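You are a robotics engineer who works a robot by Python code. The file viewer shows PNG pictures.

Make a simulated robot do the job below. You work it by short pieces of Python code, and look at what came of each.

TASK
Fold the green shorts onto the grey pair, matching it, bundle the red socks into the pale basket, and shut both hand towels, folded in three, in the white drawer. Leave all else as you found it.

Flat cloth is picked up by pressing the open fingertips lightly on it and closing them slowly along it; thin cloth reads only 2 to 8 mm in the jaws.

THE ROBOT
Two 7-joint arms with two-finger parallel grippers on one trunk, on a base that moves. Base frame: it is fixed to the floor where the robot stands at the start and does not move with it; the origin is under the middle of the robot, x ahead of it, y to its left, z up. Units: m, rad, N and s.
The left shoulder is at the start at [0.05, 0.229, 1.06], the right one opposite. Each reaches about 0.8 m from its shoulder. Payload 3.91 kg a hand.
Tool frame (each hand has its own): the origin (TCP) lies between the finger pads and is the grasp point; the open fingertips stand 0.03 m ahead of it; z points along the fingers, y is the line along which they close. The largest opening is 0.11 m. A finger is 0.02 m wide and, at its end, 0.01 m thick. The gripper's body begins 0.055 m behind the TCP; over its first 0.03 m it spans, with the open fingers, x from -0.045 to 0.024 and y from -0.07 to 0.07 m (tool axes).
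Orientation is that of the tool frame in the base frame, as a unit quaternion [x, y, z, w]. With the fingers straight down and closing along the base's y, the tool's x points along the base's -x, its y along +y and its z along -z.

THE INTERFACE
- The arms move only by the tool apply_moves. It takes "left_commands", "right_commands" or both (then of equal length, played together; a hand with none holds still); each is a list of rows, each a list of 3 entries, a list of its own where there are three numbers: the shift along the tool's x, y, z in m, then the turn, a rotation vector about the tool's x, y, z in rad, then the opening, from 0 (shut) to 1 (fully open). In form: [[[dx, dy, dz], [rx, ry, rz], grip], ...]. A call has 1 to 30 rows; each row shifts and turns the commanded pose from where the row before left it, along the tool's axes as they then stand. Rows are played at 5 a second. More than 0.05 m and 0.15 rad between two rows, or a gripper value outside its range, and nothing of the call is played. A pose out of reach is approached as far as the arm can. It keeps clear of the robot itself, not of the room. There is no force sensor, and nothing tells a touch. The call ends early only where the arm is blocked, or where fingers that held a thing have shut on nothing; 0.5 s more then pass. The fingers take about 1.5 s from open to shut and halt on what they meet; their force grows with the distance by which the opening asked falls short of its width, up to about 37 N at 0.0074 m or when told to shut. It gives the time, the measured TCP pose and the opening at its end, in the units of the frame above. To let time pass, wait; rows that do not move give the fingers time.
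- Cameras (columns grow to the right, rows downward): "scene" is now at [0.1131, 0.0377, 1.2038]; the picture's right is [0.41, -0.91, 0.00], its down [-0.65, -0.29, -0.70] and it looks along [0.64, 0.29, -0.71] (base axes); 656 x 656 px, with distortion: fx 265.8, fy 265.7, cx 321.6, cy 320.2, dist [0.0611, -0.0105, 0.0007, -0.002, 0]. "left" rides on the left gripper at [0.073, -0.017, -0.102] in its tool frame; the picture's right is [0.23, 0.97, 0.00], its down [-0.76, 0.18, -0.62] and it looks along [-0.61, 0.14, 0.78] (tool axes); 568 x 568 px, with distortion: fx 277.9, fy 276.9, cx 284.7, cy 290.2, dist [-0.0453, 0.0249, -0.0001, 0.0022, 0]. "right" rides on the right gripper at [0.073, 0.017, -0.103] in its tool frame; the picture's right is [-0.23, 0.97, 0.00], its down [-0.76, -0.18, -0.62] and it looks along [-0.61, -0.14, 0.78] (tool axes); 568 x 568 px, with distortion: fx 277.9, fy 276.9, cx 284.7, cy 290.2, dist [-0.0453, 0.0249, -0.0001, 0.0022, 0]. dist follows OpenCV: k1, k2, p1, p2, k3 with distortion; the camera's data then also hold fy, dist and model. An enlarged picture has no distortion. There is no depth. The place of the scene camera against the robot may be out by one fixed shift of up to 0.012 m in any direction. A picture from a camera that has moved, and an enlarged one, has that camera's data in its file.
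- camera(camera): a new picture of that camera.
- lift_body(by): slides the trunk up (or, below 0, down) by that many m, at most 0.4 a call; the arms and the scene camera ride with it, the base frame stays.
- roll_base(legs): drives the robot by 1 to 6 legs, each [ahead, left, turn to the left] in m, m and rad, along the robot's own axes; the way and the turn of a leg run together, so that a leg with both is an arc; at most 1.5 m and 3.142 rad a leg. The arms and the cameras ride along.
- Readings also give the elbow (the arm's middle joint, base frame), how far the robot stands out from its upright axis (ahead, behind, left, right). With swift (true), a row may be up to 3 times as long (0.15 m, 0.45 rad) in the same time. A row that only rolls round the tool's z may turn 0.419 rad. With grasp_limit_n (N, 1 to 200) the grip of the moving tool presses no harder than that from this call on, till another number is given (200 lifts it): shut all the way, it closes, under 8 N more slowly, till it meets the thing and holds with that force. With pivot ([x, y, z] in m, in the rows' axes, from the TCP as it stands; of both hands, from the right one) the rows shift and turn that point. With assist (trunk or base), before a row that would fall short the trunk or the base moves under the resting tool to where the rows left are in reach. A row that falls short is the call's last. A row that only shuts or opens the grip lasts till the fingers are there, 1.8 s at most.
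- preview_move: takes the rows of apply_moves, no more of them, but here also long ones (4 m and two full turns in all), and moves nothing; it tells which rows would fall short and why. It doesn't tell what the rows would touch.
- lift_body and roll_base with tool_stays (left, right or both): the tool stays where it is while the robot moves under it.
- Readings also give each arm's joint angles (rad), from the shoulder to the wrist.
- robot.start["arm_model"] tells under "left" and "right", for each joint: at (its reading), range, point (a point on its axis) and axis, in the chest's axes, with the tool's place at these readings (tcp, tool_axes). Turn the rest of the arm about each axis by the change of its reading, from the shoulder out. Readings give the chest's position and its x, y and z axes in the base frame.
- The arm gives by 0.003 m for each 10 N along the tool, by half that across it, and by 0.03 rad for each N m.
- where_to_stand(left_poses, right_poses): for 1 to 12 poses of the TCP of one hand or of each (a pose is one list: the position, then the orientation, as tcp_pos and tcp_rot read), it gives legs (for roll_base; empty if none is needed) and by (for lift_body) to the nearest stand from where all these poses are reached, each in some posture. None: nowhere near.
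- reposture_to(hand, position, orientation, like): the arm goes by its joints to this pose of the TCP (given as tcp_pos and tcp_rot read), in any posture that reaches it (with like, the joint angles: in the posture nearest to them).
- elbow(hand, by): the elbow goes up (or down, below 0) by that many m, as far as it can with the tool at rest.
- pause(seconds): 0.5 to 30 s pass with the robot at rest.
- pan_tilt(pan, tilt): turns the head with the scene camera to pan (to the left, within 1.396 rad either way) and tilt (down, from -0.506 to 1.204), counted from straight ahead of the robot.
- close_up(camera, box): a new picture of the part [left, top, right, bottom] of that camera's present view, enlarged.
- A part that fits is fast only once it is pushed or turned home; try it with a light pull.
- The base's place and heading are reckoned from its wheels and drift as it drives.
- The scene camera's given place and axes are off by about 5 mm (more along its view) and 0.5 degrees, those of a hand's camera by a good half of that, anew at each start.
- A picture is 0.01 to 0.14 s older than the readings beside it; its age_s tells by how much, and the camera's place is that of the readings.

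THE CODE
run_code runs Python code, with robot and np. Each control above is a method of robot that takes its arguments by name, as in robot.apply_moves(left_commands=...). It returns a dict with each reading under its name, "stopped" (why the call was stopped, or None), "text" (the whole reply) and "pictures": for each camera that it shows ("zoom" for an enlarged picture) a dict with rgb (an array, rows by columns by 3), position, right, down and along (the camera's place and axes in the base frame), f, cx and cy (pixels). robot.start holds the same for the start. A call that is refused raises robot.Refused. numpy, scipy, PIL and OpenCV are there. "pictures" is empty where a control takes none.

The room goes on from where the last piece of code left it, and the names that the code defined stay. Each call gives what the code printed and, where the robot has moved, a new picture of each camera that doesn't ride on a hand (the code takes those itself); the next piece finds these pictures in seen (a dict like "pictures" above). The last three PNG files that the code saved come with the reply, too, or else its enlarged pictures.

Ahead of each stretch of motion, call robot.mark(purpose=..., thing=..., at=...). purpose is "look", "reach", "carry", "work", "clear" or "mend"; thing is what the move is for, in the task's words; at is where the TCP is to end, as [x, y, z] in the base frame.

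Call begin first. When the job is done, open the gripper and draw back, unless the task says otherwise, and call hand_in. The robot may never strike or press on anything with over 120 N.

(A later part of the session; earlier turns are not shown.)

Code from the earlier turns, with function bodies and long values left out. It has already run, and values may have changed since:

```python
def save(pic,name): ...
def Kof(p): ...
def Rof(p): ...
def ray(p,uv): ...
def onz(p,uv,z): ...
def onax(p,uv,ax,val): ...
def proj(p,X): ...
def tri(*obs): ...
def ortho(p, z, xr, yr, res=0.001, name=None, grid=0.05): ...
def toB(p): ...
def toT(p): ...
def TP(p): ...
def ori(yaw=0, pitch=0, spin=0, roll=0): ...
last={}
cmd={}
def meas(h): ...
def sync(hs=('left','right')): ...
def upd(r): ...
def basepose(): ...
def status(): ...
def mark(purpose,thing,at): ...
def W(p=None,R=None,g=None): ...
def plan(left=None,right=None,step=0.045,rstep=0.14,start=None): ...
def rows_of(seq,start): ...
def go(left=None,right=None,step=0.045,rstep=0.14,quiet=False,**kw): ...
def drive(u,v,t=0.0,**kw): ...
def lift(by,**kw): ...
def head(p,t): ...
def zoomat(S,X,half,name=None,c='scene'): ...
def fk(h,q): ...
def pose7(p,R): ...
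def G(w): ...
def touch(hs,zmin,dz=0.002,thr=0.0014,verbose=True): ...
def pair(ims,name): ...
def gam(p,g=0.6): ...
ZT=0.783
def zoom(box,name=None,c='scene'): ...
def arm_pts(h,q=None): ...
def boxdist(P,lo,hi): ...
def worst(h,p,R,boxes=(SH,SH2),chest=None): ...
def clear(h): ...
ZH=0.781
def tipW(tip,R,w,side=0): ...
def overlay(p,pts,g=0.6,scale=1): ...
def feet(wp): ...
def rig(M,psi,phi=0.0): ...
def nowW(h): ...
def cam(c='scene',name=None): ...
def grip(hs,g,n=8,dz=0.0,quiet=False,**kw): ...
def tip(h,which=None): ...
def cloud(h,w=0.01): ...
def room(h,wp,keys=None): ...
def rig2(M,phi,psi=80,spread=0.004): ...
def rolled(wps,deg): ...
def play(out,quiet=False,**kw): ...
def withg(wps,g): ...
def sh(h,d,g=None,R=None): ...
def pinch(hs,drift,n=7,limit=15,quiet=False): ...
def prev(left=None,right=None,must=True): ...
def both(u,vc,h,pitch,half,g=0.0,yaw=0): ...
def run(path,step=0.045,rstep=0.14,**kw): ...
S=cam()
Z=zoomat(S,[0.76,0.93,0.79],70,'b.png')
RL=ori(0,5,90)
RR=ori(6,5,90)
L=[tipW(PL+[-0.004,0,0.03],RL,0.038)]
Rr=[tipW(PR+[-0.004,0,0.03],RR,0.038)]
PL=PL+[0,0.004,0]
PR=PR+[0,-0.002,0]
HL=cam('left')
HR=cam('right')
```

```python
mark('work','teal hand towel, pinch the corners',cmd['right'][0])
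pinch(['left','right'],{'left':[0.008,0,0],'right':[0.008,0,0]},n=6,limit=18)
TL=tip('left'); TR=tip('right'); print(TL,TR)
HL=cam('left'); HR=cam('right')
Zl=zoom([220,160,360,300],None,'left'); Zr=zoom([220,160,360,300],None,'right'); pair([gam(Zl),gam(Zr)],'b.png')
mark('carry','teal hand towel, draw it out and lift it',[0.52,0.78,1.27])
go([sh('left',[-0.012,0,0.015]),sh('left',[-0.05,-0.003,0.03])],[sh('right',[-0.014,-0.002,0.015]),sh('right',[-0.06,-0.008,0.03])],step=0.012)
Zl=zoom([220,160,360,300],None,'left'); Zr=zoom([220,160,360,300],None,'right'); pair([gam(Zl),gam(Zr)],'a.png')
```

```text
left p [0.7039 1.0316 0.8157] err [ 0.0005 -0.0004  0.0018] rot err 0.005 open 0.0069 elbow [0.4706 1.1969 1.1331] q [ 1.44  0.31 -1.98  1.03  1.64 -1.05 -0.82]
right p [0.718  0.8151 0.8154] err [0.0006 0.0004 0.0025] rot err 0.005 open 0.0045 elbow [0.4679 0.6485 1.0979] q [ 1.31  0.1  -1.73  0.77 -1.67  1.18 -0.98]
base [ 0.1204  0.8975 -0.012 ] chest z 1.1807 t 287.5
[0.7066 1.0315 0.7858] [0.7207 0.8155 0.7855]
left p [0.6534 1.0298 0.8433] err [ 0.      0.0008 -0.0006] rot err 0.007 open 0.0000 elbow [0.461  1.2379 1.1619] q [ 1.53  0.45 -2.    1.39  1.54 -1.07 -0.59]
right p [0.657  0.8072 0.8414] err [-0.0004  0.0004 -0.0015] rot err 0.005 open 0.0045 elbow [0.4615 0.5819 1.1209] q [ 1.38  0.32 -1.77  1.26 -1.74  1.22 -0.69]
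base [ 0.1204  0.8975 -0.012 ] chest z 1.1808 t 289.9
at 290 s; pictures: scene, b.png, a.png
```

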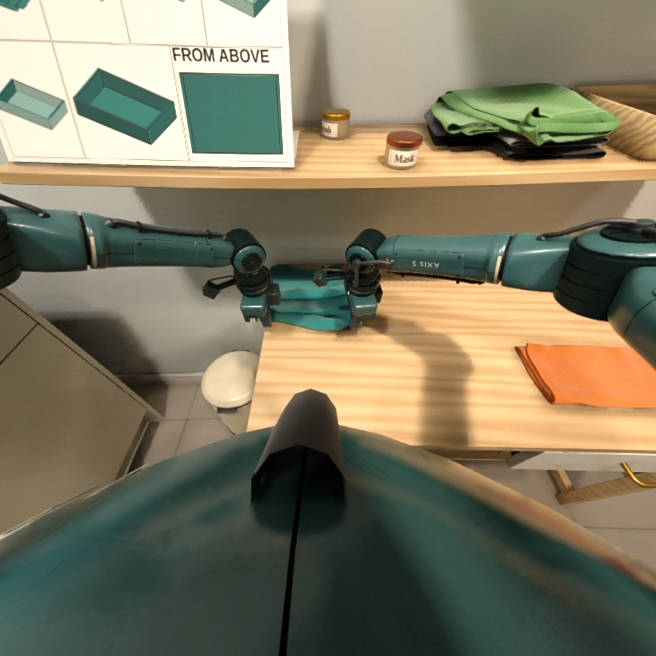

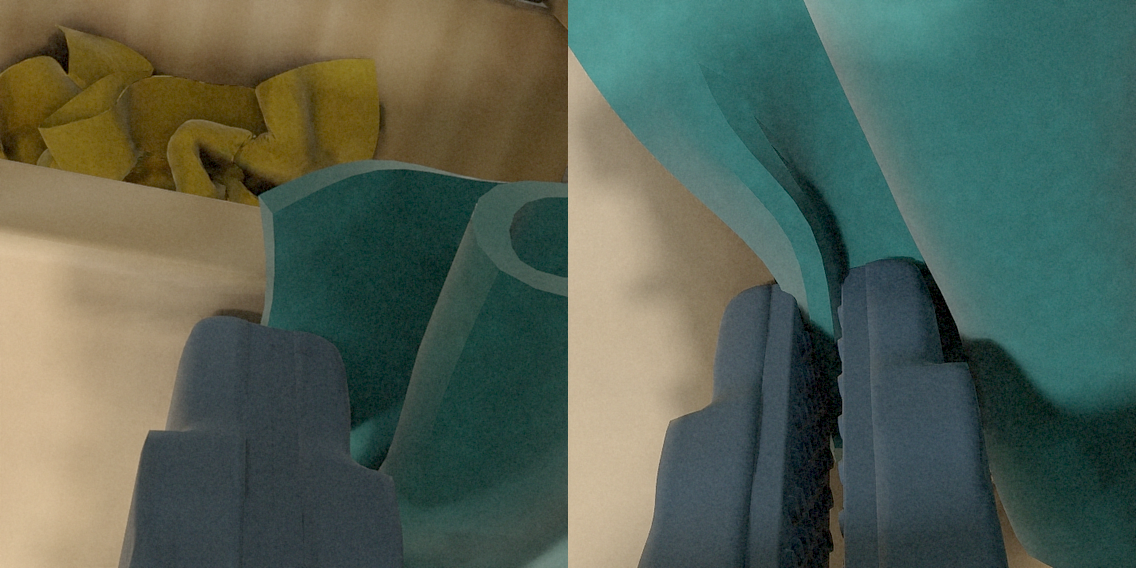

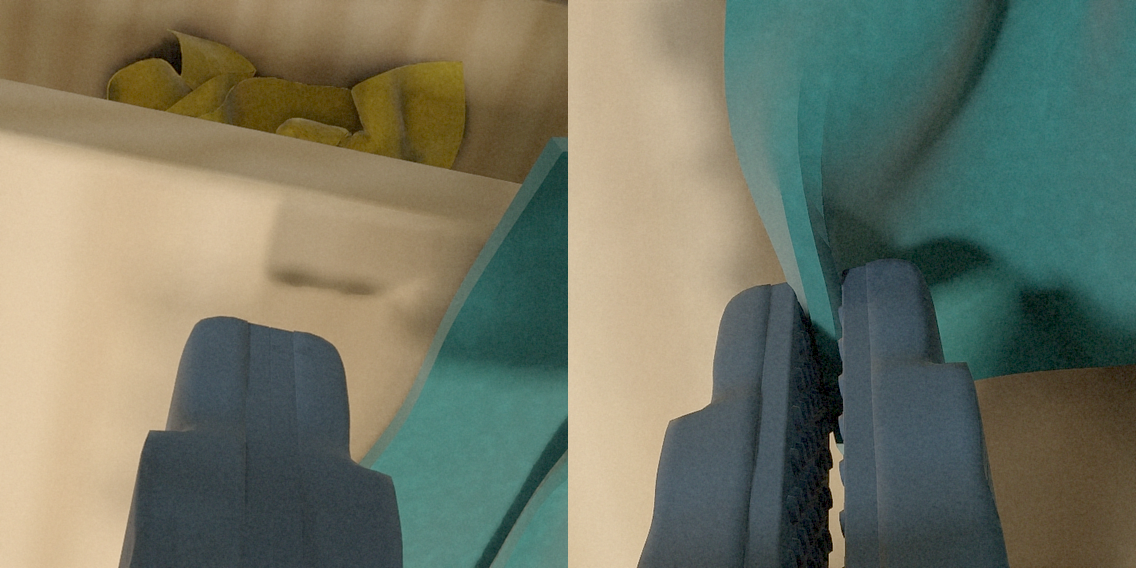

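```python
mark('mend','teal hand towel, draw it out to free its left corner',[0.56,0.75,0.83])
L=[W([0.62,1.02,0.86],ori(0,5,90),G(0.03)),W([0.60,1.0,0.865],ori(0,5,90),G(0.05))]
Rr=[tipW([0.61,0.775,ZH+0.02],ori(4,5,90),0),tipW([0.555,0.74,ZH+0.015],ori(0,5,90),0)]
prev(L,Rr); go(L,Rr,step=0.016)
S=cam(); Z=zoomat(S,[0.66,0.88,0.79],100,'b.png')
HL=cam('left'); HR=cam('right'); pair([gam(HL),gam(HR)],'a.png')
```

```text
every row is in reach
left p [0.5997 1.     0.8639] err [-0.0003  0.     -0.0011] rot err 0.005 open 0.0501 elbow [0.46   1.2418 1.183 ] q [ 1.61  0.46 -2.03  1.64  1.48 -1.09 -0.35]
right p [0.552  0.7396 0.8253] err [-0.0004 -0.0004 -0.0006] rot err 0.005 open 0.0045 elbow [0.4172 0.4871 1.1272] q [ 1.38  0.66 -1.88  1.81 -1.92  1.17 -0.34]
base [ 0.1204  0.8975 -0.012 ] chest z 1.1811 t 292.2
at 292 s; pictures: scene, b.png, a.png
```

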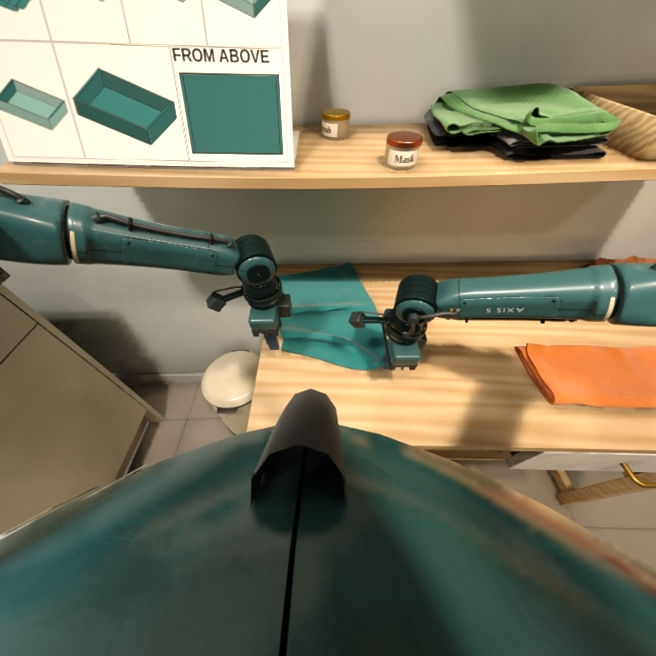

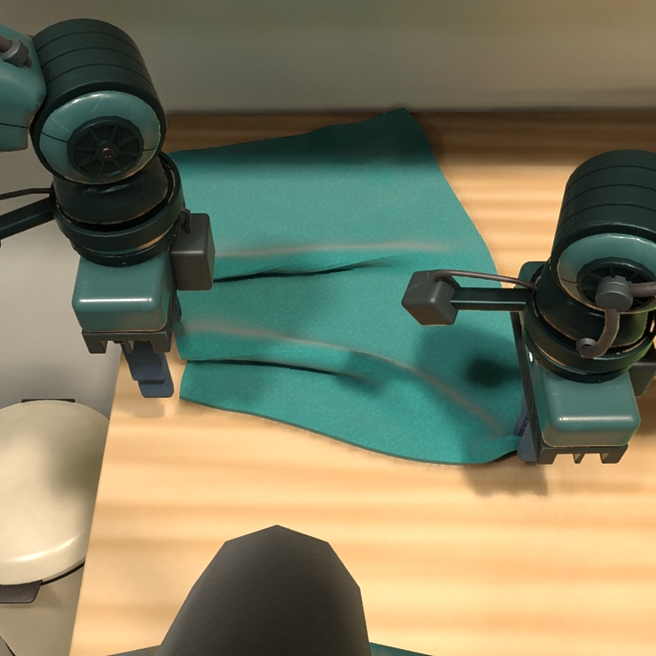

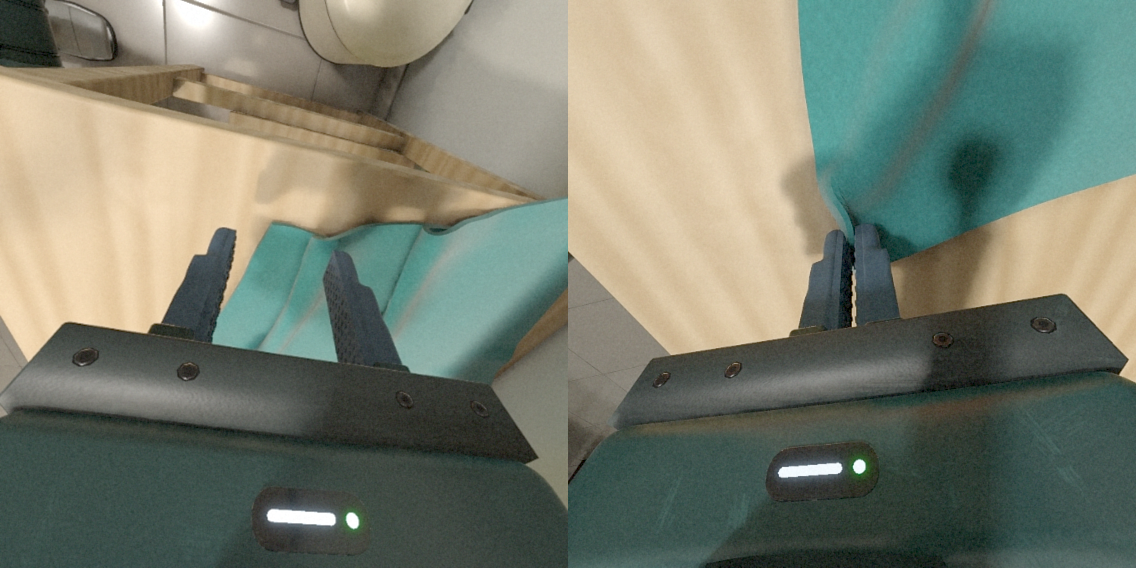

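```python
c=onz(HL,(273,223),ZH+0.005); e=onz(HL,(224,312),ZH+0.005); pf=onz(HL,(311,237),ZH+0.008); pf2=onz(HL,(292,290),ZH+0.01)
print(c,e,pf,pf2)
ortho(HL,ZH+0.006,(0.52,0.72),(0.86,1.04),res=0.0003,name='a.png',grid=0.02)
```

```text
[0.5996 0.9973 0.786 ] [0.5755 0.9107 0.786 ] [0.6275 0.9936 0.789 ] [0.6256 0.9471 0.791 ]
at 292 s; pictures: a.png
```

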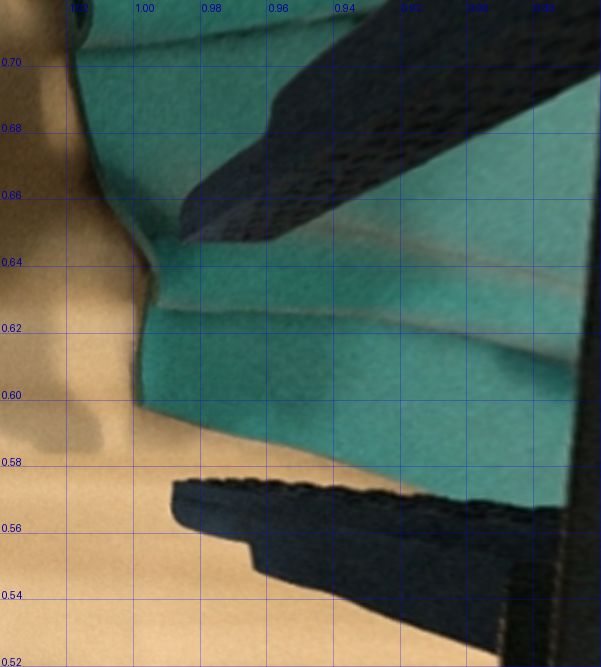

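```python
RL=ori(-15,4.5,90); PL=np.array([0.5965,0.967,ZH+0.003])
mark('reach','teal hand towel, left corner',PL+[0,0,0.03])
go([tipW(PL+[0,0,0.02],RL,0.039),tipW(PL+[0,0,0.002],RL,0.039)],step=0.014,quiet=True)
touch(['left'],0.805,dz=0.002,thr=0.0008)
Zl=zoom([200,160,380,340],None,'left')
mark('work','teal hand towel, pinch the left corner',cmd['left'][0])
pinch(['left'],{'left':[0.007,-0.002,0]},n=6,limit=18)
Zl2=zoom([200,160,380,340],None,'left'); pair([gam(Zl),gam(Zl2)],'a.png')
print(tip('left'),tip('right'))
```

```text
left 0.8139 0.0004 | 
left 0.8119 0.0020 | 
left p [0.6007 0.9652 0.8143] err [-0.0005 -0.0004  0.0024] rot err 0.008 open 0.0093 elbow [0.4705 1.2059 1.1501] q [ 1.5   0.34 -2.05  1.5   1.46 -1.01 -0.6 ]
right p [0.5512 0.7402 0.8252] err [-0.0012  0.0002 -0.0007] rot err 0.005 open 0.0045 elbow [0.4182 0.4868 1.1261] q [ 1.38  0.66 -1.88  1.81 -1.92  1.18 -0.33]
base [ 0.1204  0.8975 -0.012 ] chest z 1.1795 t 296.6
[0.6032 0.9645 0.7844] [0.5538 0.7402 0.7953]
at 297 s; pictures: scene, a.png
```

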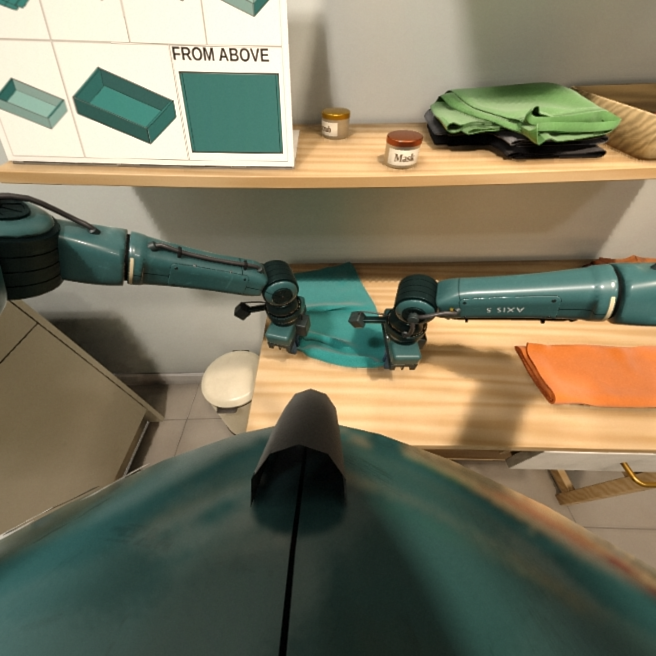

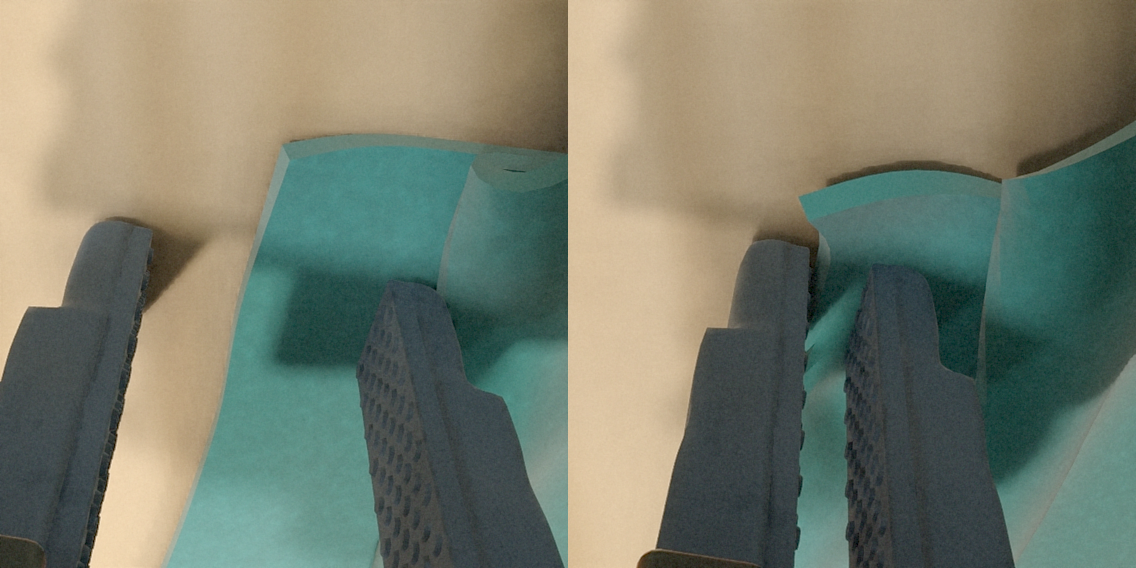

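```python
go([sh('left',[-0.0005,0,0.001]),sh('left',[-0.001,0,0.002]),sh('left',[-0.012,0,0.022])],step=[0.0006,0.0006,0.006])
Zl2=zoom([200,160,380,340],None,'left'); pair([gam(Zl2)],'a.png')
```

```text
left p [0.5889 0.9661 0.8324] err [-0.0004  0.0004 -0.0015] rot err 0.002 open 0.0036 elbow [0.4692 1.2151 1.161 ] q [ 1.54  0.37 -2.04  1.58  1.46 -1.04 -0.56]
right p [0.5516 0.7402 0.8251] err [-0.0008  0.0002 -0.0008] rot err 0.005 open 0.0045 elbow [0.4182 0.4868 1.1261] q [ 1.39  0.66 -1.87  1.81 -1.92  1.18 -0.33]
base [ 0.1204  0.8975 -0.012 ] chest z 1.1794 t 298.7
at 299 s; pictures: scene, a.png
```

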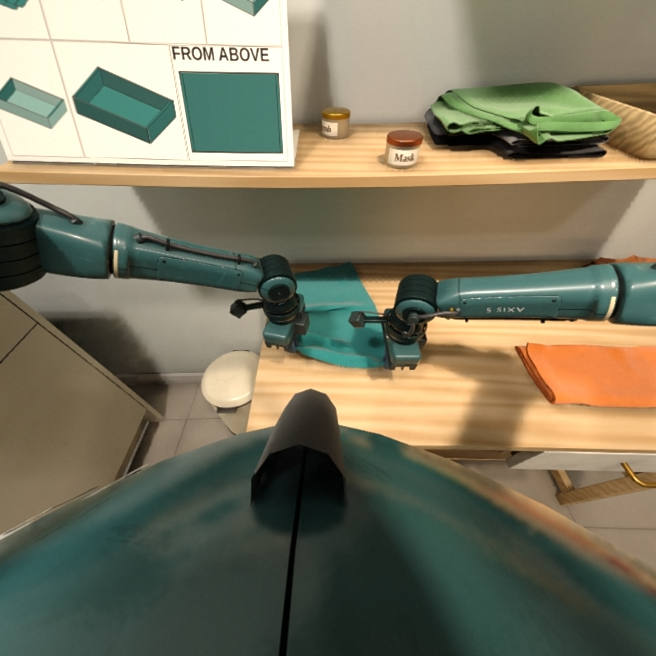

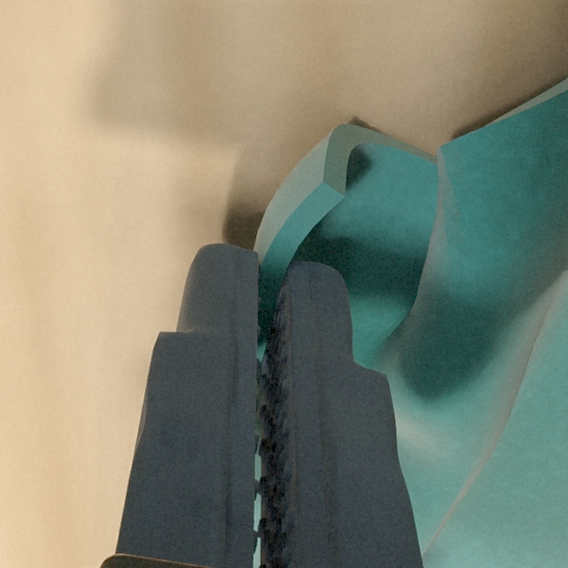

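```python
HALF=0.114; VC=0.85
mark('carry','teal hand towel, lift it to hang',[0.53,0.73,1.28])
run([both(0.545,VC,0.05,6,HALF),both(0.53,VC-0.005,0.2,12,HALF),both(0.54,VC-0.01,0.375,28,HALF)],step=[0.014,0.022,0.025],grasp_limit_n=30)
lift(0.095); status()
S=cam(); Z=zoom([180,150,520,490],'b.png')
HL=cam('left'); HR=cam('right'); pair([gam(HL,0.8),gam(HR,0.8)],'a.png')
```

```text
left p [0.5248 0.9549 1.1816] err [-0.0011  0.0009 -0.0009] rot err 0.004 open 0.0030 elbow [0.3958 1.253  1.353 ] q [ 2.24  0.51 -1.68  2.04  1.7  -1.49 -0.04]
right p [0.5252 0.7268 1.182 ] err [-0.0007  0.0008 -0.0005] rot err 0.004 open 0.0039 elbow [0.3605 0.4432 1.283 ] q [ 2.05  0.85 -1.47  2.16 -1.53  1.65 -0.26]
base [ 0.1203  0.8976 -0.012 ] chest z 1.1809 t 302.8
left p [0.5244 0.9546 1.2751] err [0. 0. 0.] rot err 0.000 open 0.0030 elbow [0.3959 1.253  1.448 ] q [ 2.24  0.5  -1.68  2.04  1.7  -1.48 -0.04]
right p [0.5253 0.7268 1.2761] err [0. 0. 0.] rot err 0.000 open 0.0039 elbow [0.3607 0.4432 1.378 ] q [ 2.05  0.85 -1.48  2.16 -1.52  1.64 -0.26]
base [ 0.1204  0.8975 -0.012 ] chest z 1.2756 t 304.6
at 306 s; pictures: scene, b.png, a.png
```

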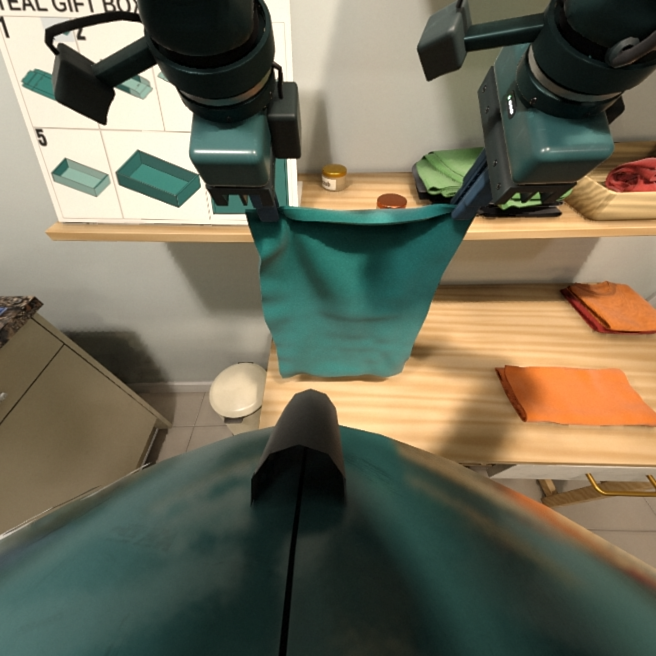

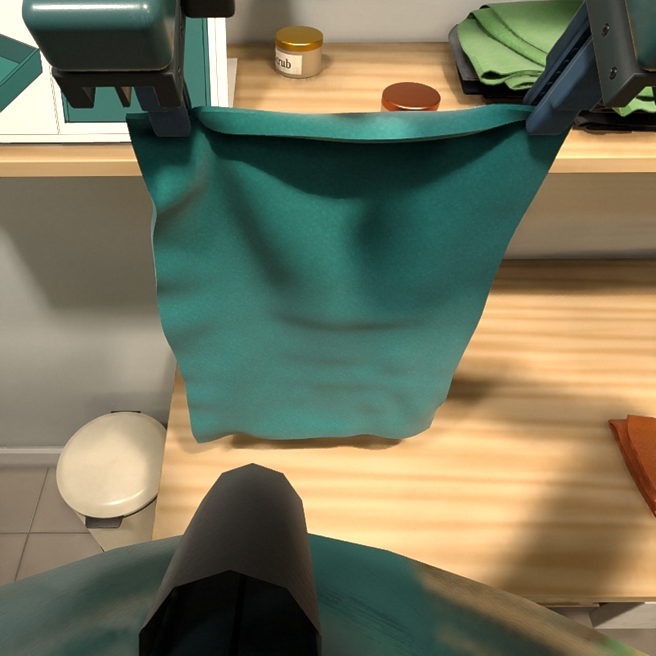

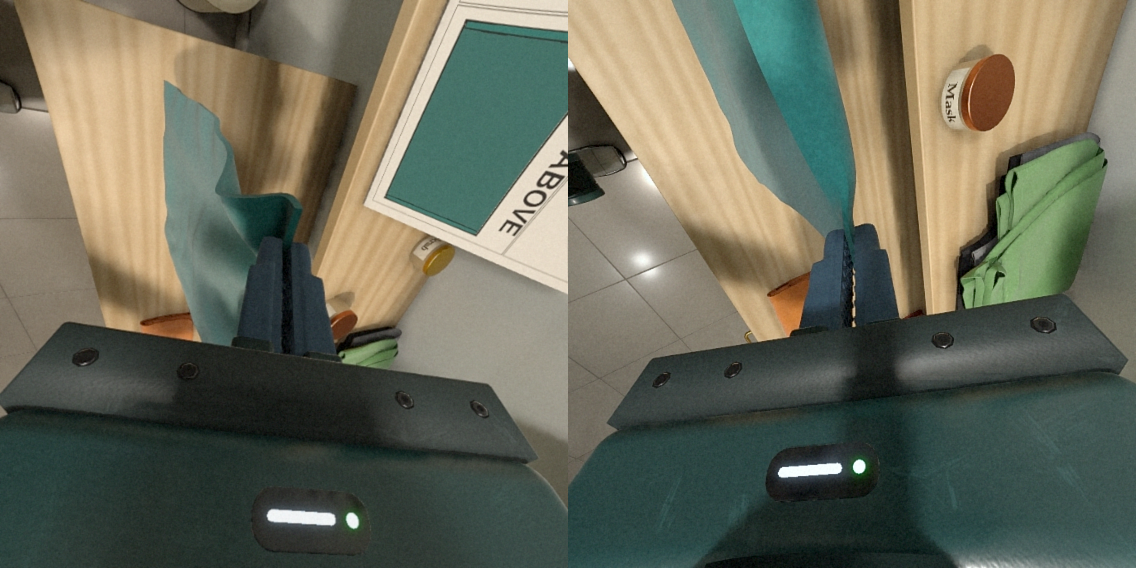

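```python
print(tri((Z,(196,442)),(HL,(165,81))), onax(Z,(430,430),0,0.55))
mark('carry','teal hand towel to the free table',[0.70,0.53,0.93])
drive(0.06,0.64,0.0)
status()
VC=0.645; HALF=0.1145
path=[both(0.41,VC,0.445,22,HALF),both(0.447,VC,0.395,28,HALF),both(0.52,VC,0.328,40,HALF),both(0.61,VC,0.232,48,HALF)]
run(path[:1],step=0.016,quiet=True)
mark('work','teal hand towel, lay it flat',path[-1][1][0])
run(path[1:],step=0.018)
S=cam(); Z=zoomat(S,[0.54,0.64,0.83],140,'b.png')
HL=cam('left'); HR=cam('right'); pair([gam(HL,0.8),gam(HR,0.8)],'a.png')
```

```text
(array([0.5505, 0.9894, 0.837 ]), [0.0029, 0.0029]) [0.55   0.7103 0.8641]
left p [0.4621 0.7038 1.2762] err [0. 0. 0.] rot err 0.000 open 0.0030 elbow [0.3309 1.0013 1.4489] q [ 2.24  0.5  -1.68  2.04  1.7  -1.48 -0.04]
right p [0.4648 0.4759 1.2767] err [0. 0. 0.] rot err 0.000 open 0.0039 elbow [0.3029 0.1921 1.3781] q [ 2.05  0.85 -1.47  2.16 -1.52  1.64 -0.26]
base [0.058  0.6425 0.    ] chest z 1.2756 t 308.3
left p [0.5879 0.7605 1.0326] err [ 0.0002  0.001  -0.0005] rot err 0.002 open 0.0030 elbow [0.3816 1.0184 1.301 ] q [ 1.7   0.56 -2.12  1.96  0.55 -1.13  0.27]
right p [0.5879 0.5314 1.0331] err [0.0002 0.0009 0.    ] rot err 0.002 open 0.0039 elbow [0.3793 0.2584 1.2669] q [ 1.57  0.58 -1.95  1.95 -2.62  1.21  0.16]
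base [0.0582 0.643  0.    ] chest z 1.2753 t 314.9
at 316 s; pictures: scene, b.png, a.png
```

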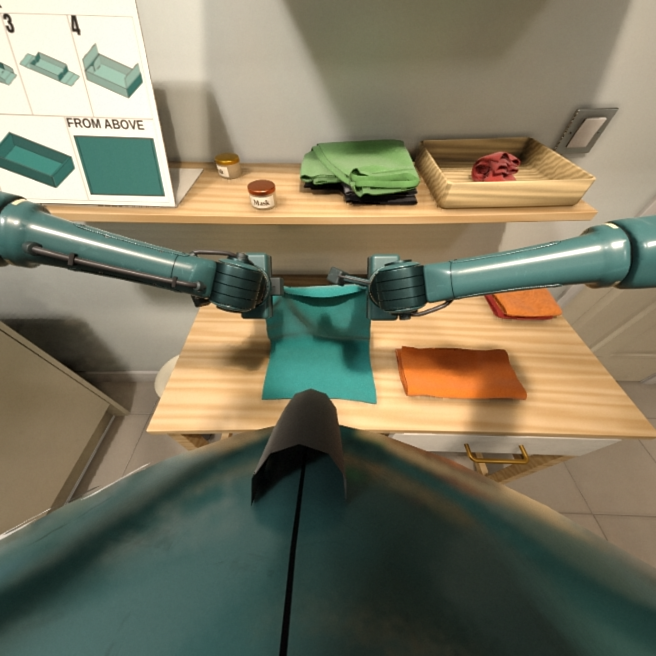

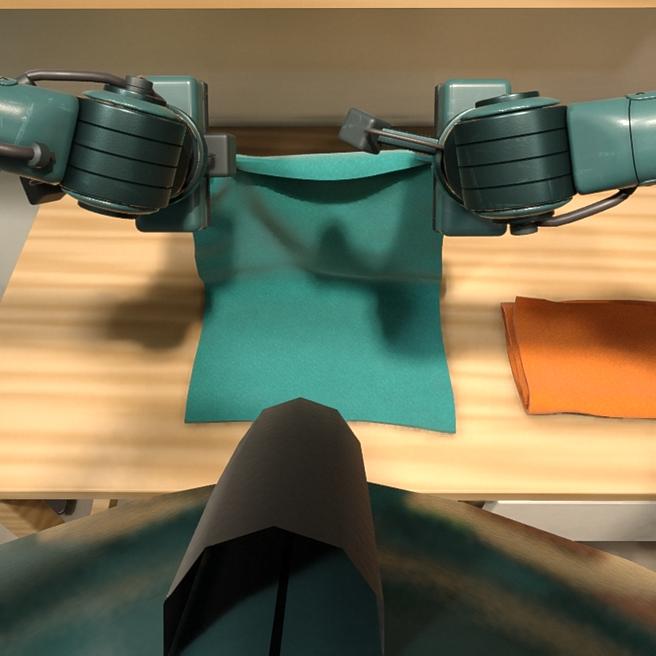

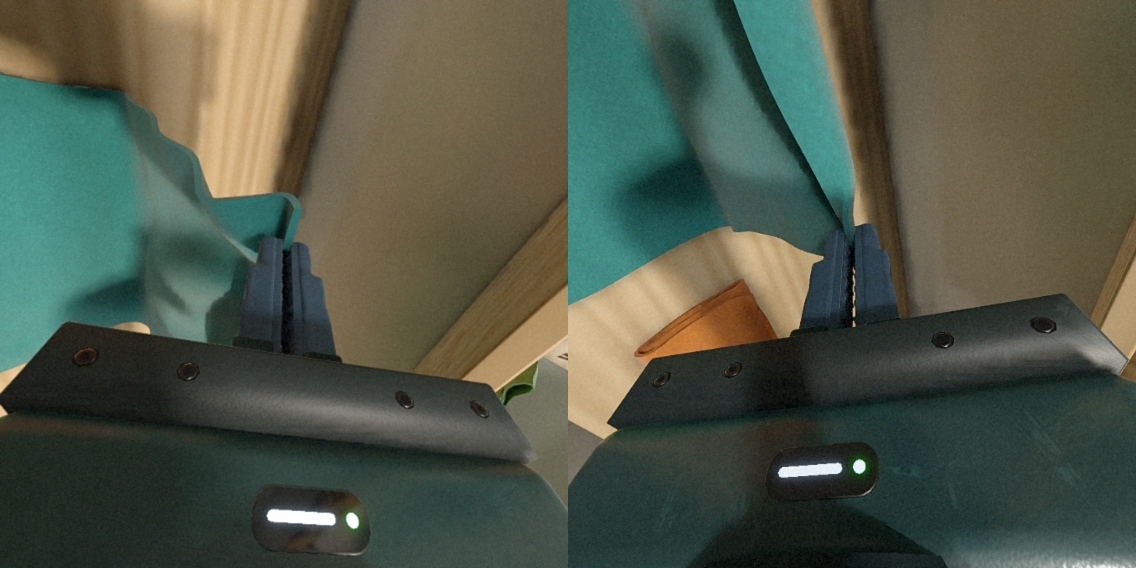

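```python
n1=onz(Z,(185,422),ZT+0.003); n2=onz(Z,(456,432),ZT+0.003); print(n1,n2)
U0=(n1[0]+n2[0])/2; sk=(n1[0]-n2[0])/2*0.115/0.138
def bsk(u,h,pitch,g=0.0,k=1.0,half=None):
    half=half or HALF
    return (tipW([u+k*sk,VC+half,ZH+h],ori(0,pitch,90),g),tipW([u-k*sk,VC-half,ZH+h],ori(0,pitch,90),g))
VC=0.643
path=[bsk(U0+0.235,0.175,48),bsk(U0+0.288,0.125,47),bsk(U0+0.284,0.108,46),bsk(U0+0.235,0.082,44),bsk(U0+0.19,0.045,42),bsk(U0+0.172,0.03,40)]
for p in path: print(room('left',p[0]),room('right',p[1]))
mark('work','teal hand towel, fold the far third over',path[-1][1][0])
run(path,step=[0.018,0.016,0.01,0.015,0.013,0.009])
S=cam(); Z=zoomat(S,[0.60,0.64,0.79],100,'b.png')
ortho(Z,ZT+0.008,(0.40,0.80),(0.44,0.84),res=0.0006,name='c.png',grid=0.05)
HL=cam('left'); HR=cam('right'); pair([gam(HL,0.8),gam(HR,0.8)],'a.png')
```

```text
[0.4609 0.7887 0.786 ] [0.4498 0.5112 0.786 ]
{'shelf': 0.041} {'shelf': 0.047}
{} {}
{} {}
{} {}
{} {}
{} {}
left p [0.6121 0.7587 0.8338] err [-0.0006  0.0012 -0.0002] rot err 0.006 open 0.0030 elbow [0.3891 0.9615 1.1769] q [ 1.26  0.35 -2.15  1.39  0.4  -0.83  0.28]
right p [0.6036 0.5301 0.8342] err [0.0002 0.0016 0.0002] rot err 0.003 open 0.0039 elbow [0.3783 0.3116 1.1579] q [ 1.19  0.39 -2.02  1.41 -2.78  0.89  0.19]
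base [0.0582 0.643  0.    ] chest z 1.2761 t 321.5
at 322 s; pictures: scene, b.png, c.png, a.png
```

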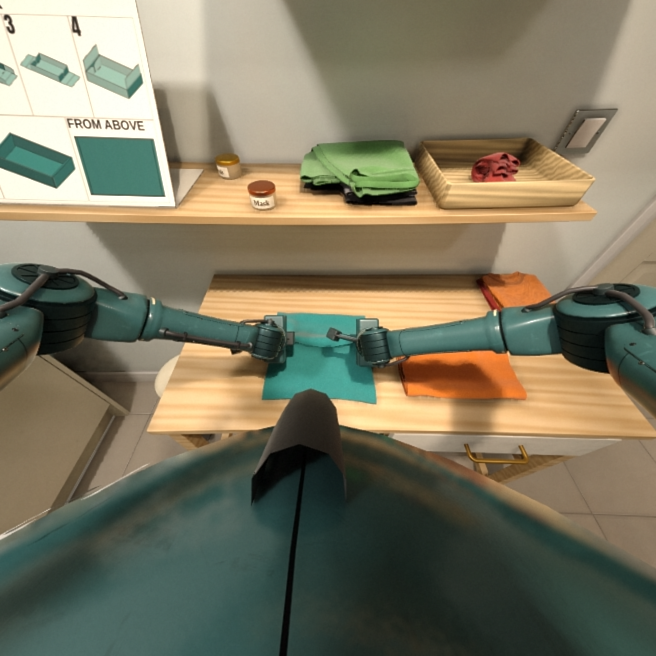

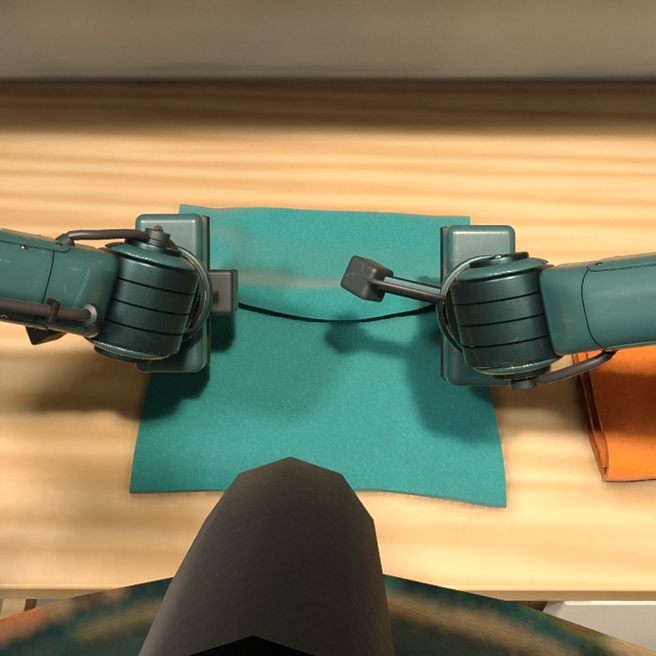

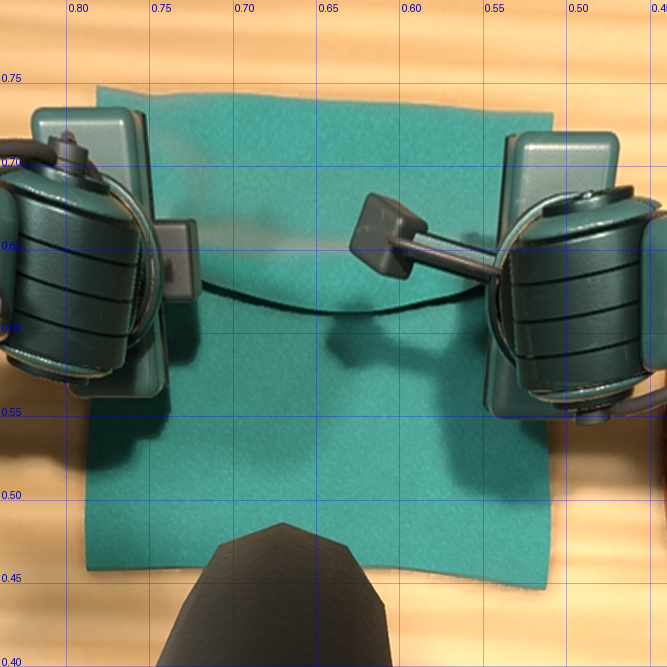

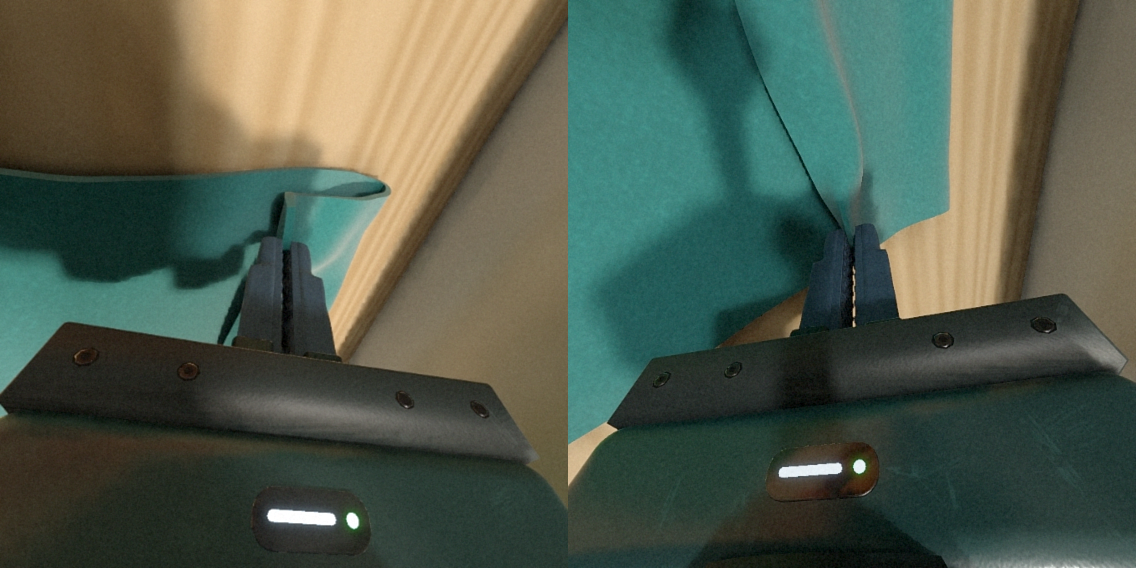

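```python
mark('clear','teal hand towel, let go',[0.47,0.53,0.86])
path=[bsk(U0+0.168,0.028,40),bsk(U0+0.164,0.034,38,0.028),bsk(U0+0.153,0.042,34,0.045),bsk(U0+0.11,0.048,25,0.05)]
run(path,step=[0.004,0.003,0.005,0.015],quiet=True)
mark('reach','teal hand towel, near corners',[0.465,0.533,0.813])
VC=0.651
run([bsk(U0+0.012,0.042,4,0.048,half=0.119)],step=0.03)
S=cam(); Z=zoomat(S,[0.60,0.64,0.79],100,'b.png')
HL=cam('left'); HR=cam('right'); pair([gam(HL,0.8),gam(HR,0.8)],'a.png')
```

```text
left p [0.4697 0.7709 0.8532] err [-0.0002  0.0009  0.0003] rot err 0.004 open 0.0486 elbow [0.3897 0.9966 1.231 ] q [ 1.46  0.47 -2.21  1.72  1.24 -0.89 -0.15]
right p [0.4604 0.5331 0.8537] err [-0.0002  0.0011  0.0008] rot err 0.006 open 0.0477 elbow [0.3791 0.2823 1.1951] q [ 1.31  0.49 -2.02  1.72 -2.    1.05 -0.15]
base [0.0582 0.643  0.    ] chest z 1.2759 t 325.4
at 325 s; pictures: scene, b.png, a.png
```

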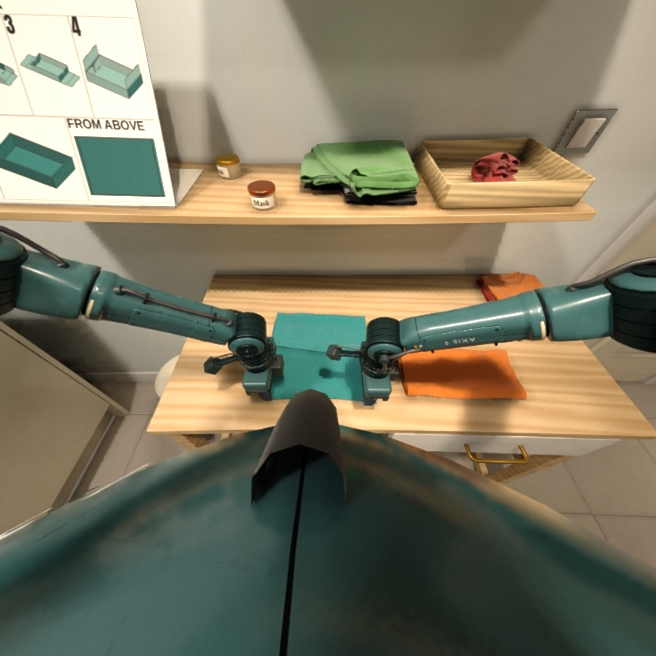

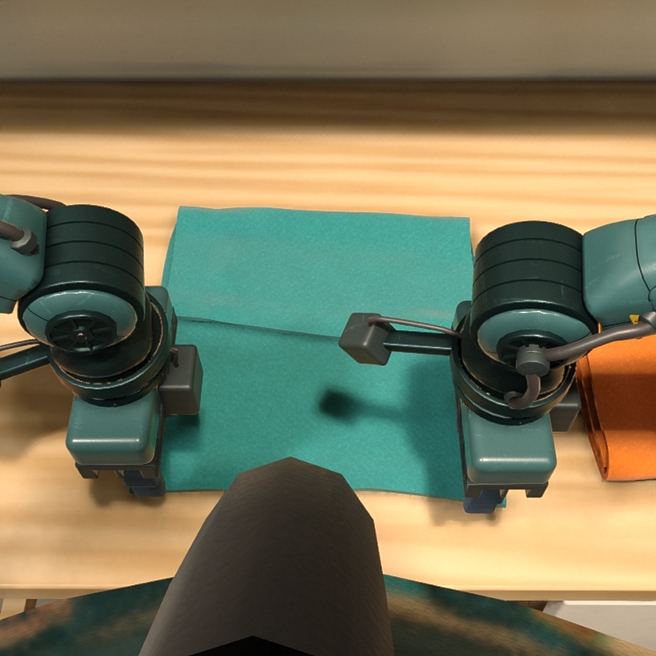

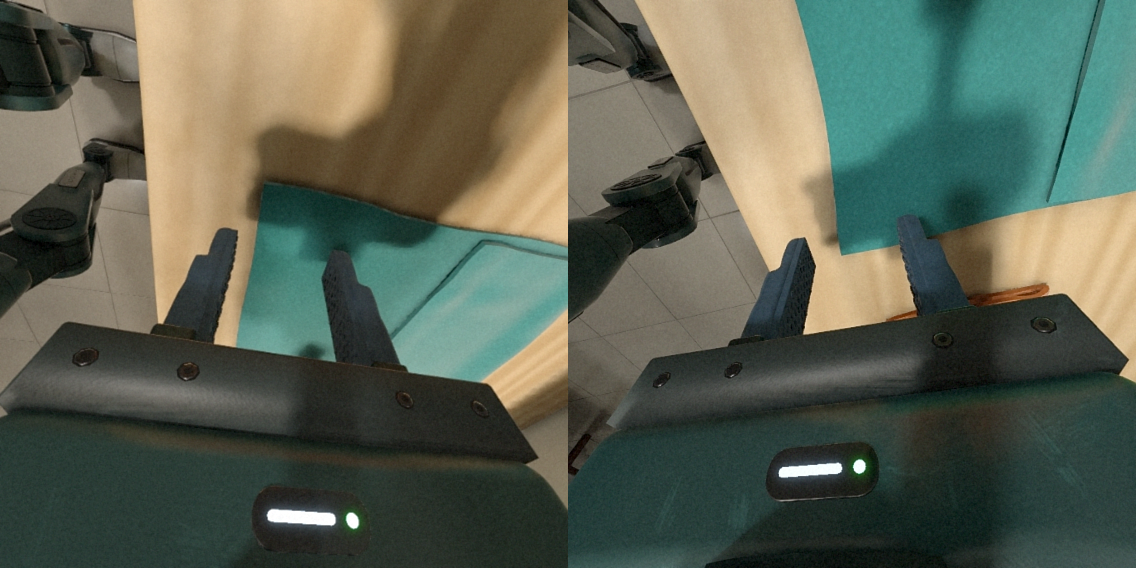

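```python
cl=onz(HL,(264,181),ZH+0.004); cr=onz(HR,(273,256),ZH+0.004); print(cl,cr,onz(HL,(481,240),ZH+0.008),onz(HR,(480,203),ZH+0.008))
RL=ori(0,4,90); RR=ori(-4,4,90)
PL=np.array([cl[0]+0.015,cl[1]-0.024,ZH+0.002]); PR=np.array([cr[0]+0.016,cr[1]+0.024,ZH+0.002])
go([tipW(PL+[0,0,0.016],RL,0.048),tipW(PL+[0,0,-0.0005],RL,0.048)],[tipW(PR+[0,0,0.016],RR,0.048),tipW(PR+[0,0,-0.0015],RR,0.048)],step=0.011)
mark('work','teal hand towel, fold the near third over',[0.58,0.53,0.84])
pinch(['left','right'],{'left':[0.009,0,0],'right':[0.009,0,0]},n=7,limit=15)
TL=tip('left'); TR=tip('right'); HALF=(TL[1]-TR[1])/2; VC=(TL[1]+TR[1])/2; print(TL,TR)
sk=(TL[0]-TR[0])/2
run([bsk((TL[0]+TR[0])/2-0.011,0.016,5),bsk(0.36,0.03,8,k=0)],step=[0.008,0.016])
S=cam(); Z=zoomat(S,[0.52,0.64,0.79],100,'b.png')
ortho(Z,ZT+0.006,(0.36,0.70),(0.44,0.84),res=0.0006,name='c.png',grid=0.05)
HL=cam('left'); HR=cam('right'); pair([gam(HL,0.8),gam(HR,0.8)],'a.png')
```

```text
[0.4561 0.7968 0.785 ] [0.4485 0.5046 0.785 ] [0.6111 0.7912 0.789 ] [0.59   0.5101 0.789 ]
left p [0.4691 0.7738 0.8133] err [0.0001 0.001  0.0009] rot err 0.003 open 0.0486 elbow [0.3834 0.9931 1.1961] q [ 1.33  0.46 -2.17  1.61  1.16 -0.88 -0.18]
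right p [0.4624 0.5302 0.8128] err [0.     0.0014 0.0014] rot err 0.006 open 0.0477 elbow [0.3757 0.2917 1.1699] q [ 1.22  0.45 -2.03  1.61 -2.05  0.99 -0.12]
base [0.0582 0.643  0.    ] chest z 1.2755 t 326.8
left p [0.4793 0.7735 0.8141] err [0.0013 0.0007 0.0017] rot err 0.005 open 0.0054 elbow [0.3844 0.99   1.1951] q [ 1.33  0.45 -2.16  1.58  1.19 -0.88 -0.22]
right p [0.4723 0.5302 0.8139] err [0.0009 0.0015 0.0025] rot err 0.005 open 0.0030 elbow [0.3772 0.2947 1.1702] q [ 1.23  0.44 -2.02  1.58 -2.03  0.99 -0.14]
base [0.0582 0.643  0.    ] chest z 1.2754 t 329.6
[0.4815 0.7735 0.7842] [0.4745 0.5301 0.784 ]
left p [0.356  0.7748 0.8406] err [ 0.0001  0.0014 -0.0001] rot err 0.003 open 0.0051 elbow [0.365  1.0257 1.191 ] q [ 1.3   0.58 -2.22  2.08  0.74 -1.07  0.27]
right p [0.3561 0.5312 0.8417] err [0.0002 0.0011 0.001 ] rot err 0.006 open 0.0033 elbow [0.3639 0.2664 1.171 ] q [ 1.22  0.54 -2.12  2.05 -2.39  1.15  0.24]
base [0.0582 0.643  0.    ] chest z 1.2749 t 332.2
at 332 s; pictures: scene, b.png, c.png, a.png
```

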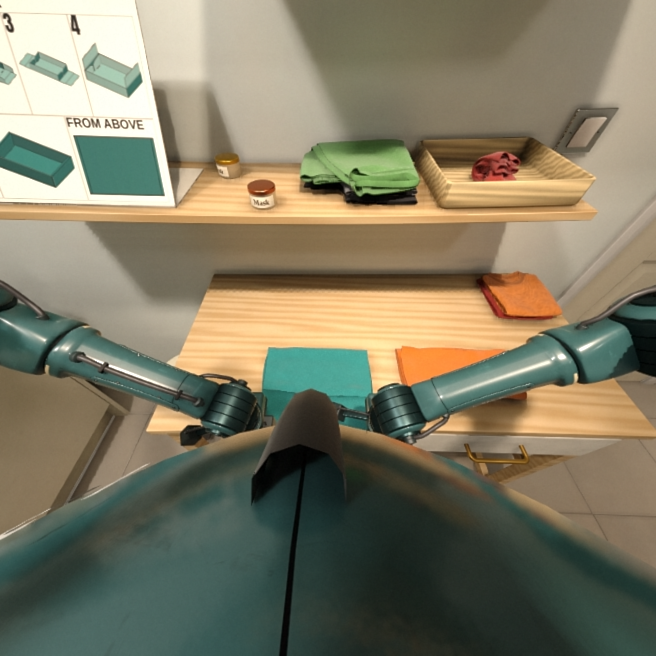

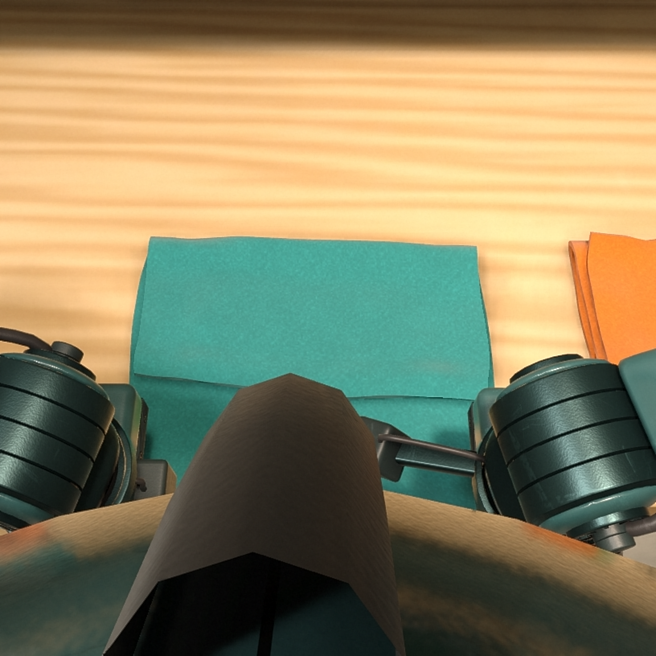

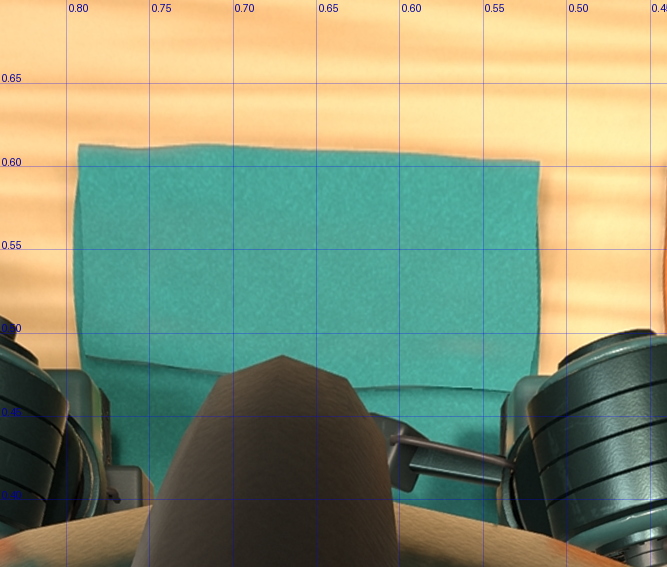

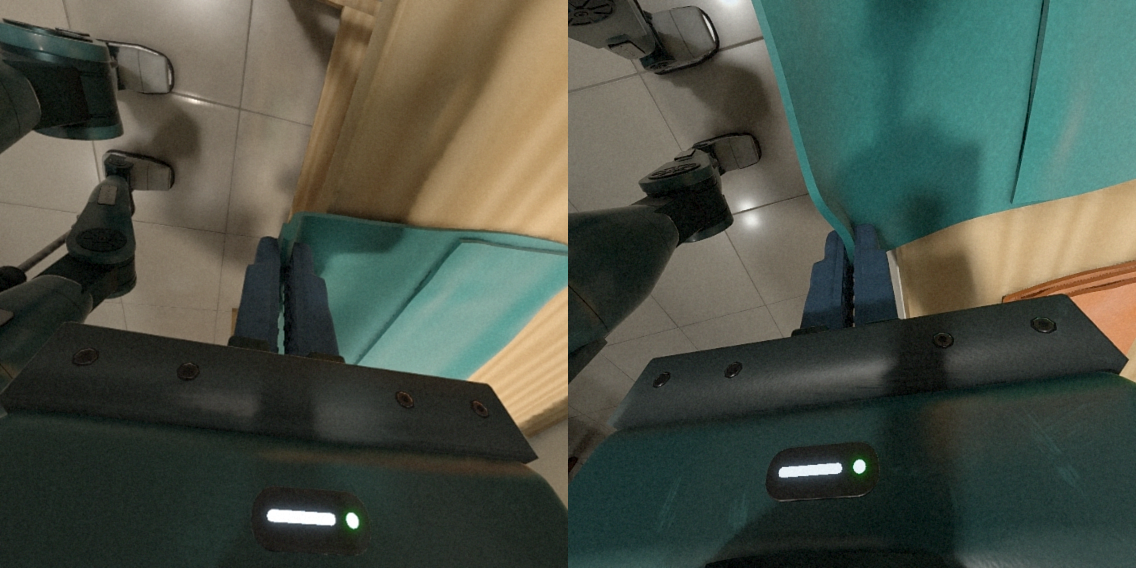

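```python
sk=0.005
path=[bsk(0.408,0.073,6,k=0.3),bsk(0.462,0.103,0,k=0.6),bsk(0.524,0.07,-7),bsk(0.568,0.03,-12)]
run(path,step=0.016,quiet=True)
mark('clear','teal hand towel, let go',[0.50,0.50,0.95])
path=[bsk(0.569,0.034,-11,0.04),bsk(0.572,0.046,-8,0.08),bsk(0.56,0.085,0,0.075,half=HALF+0.01),bsk(0.48,0.14,8,0.06,half=HALF+0.05)]
run(path,step=[0.0014,0.004,0.02,0.035])
S=cam(); Z=zoomat(S,[0.54,0.52,0.79],150,'b.png')
HL=cam('left'); HR=cam('right'); pair([gam(HL,0.8),gam(HR,0.8)],'a.png')
```

```text
left p [0.4818 0.8248 0.9505] err [ 0.001   0.0013 -0.0002] rot err 0.004 open 0.0606 elbow [0.3501 1.0671 1.2829] q [ 1.65  0.74 -2.13  1.96  1.27 -1.03 -0.26]
right p [0.4715 0.4815 0.9517] err [0.0006 0.0014 0.001 ] rot err 0.004 open 0.0606 elbow [0.3533 0.2202 1.2582] q [ 1.53  0.72 -1.99  1.98 -1.93  1.15 -0.21]
base [0.0583 0.643  0.    ] chest z 1.2756 t 340.2
at 340 s; pictures: scene, b.png, a.png
```

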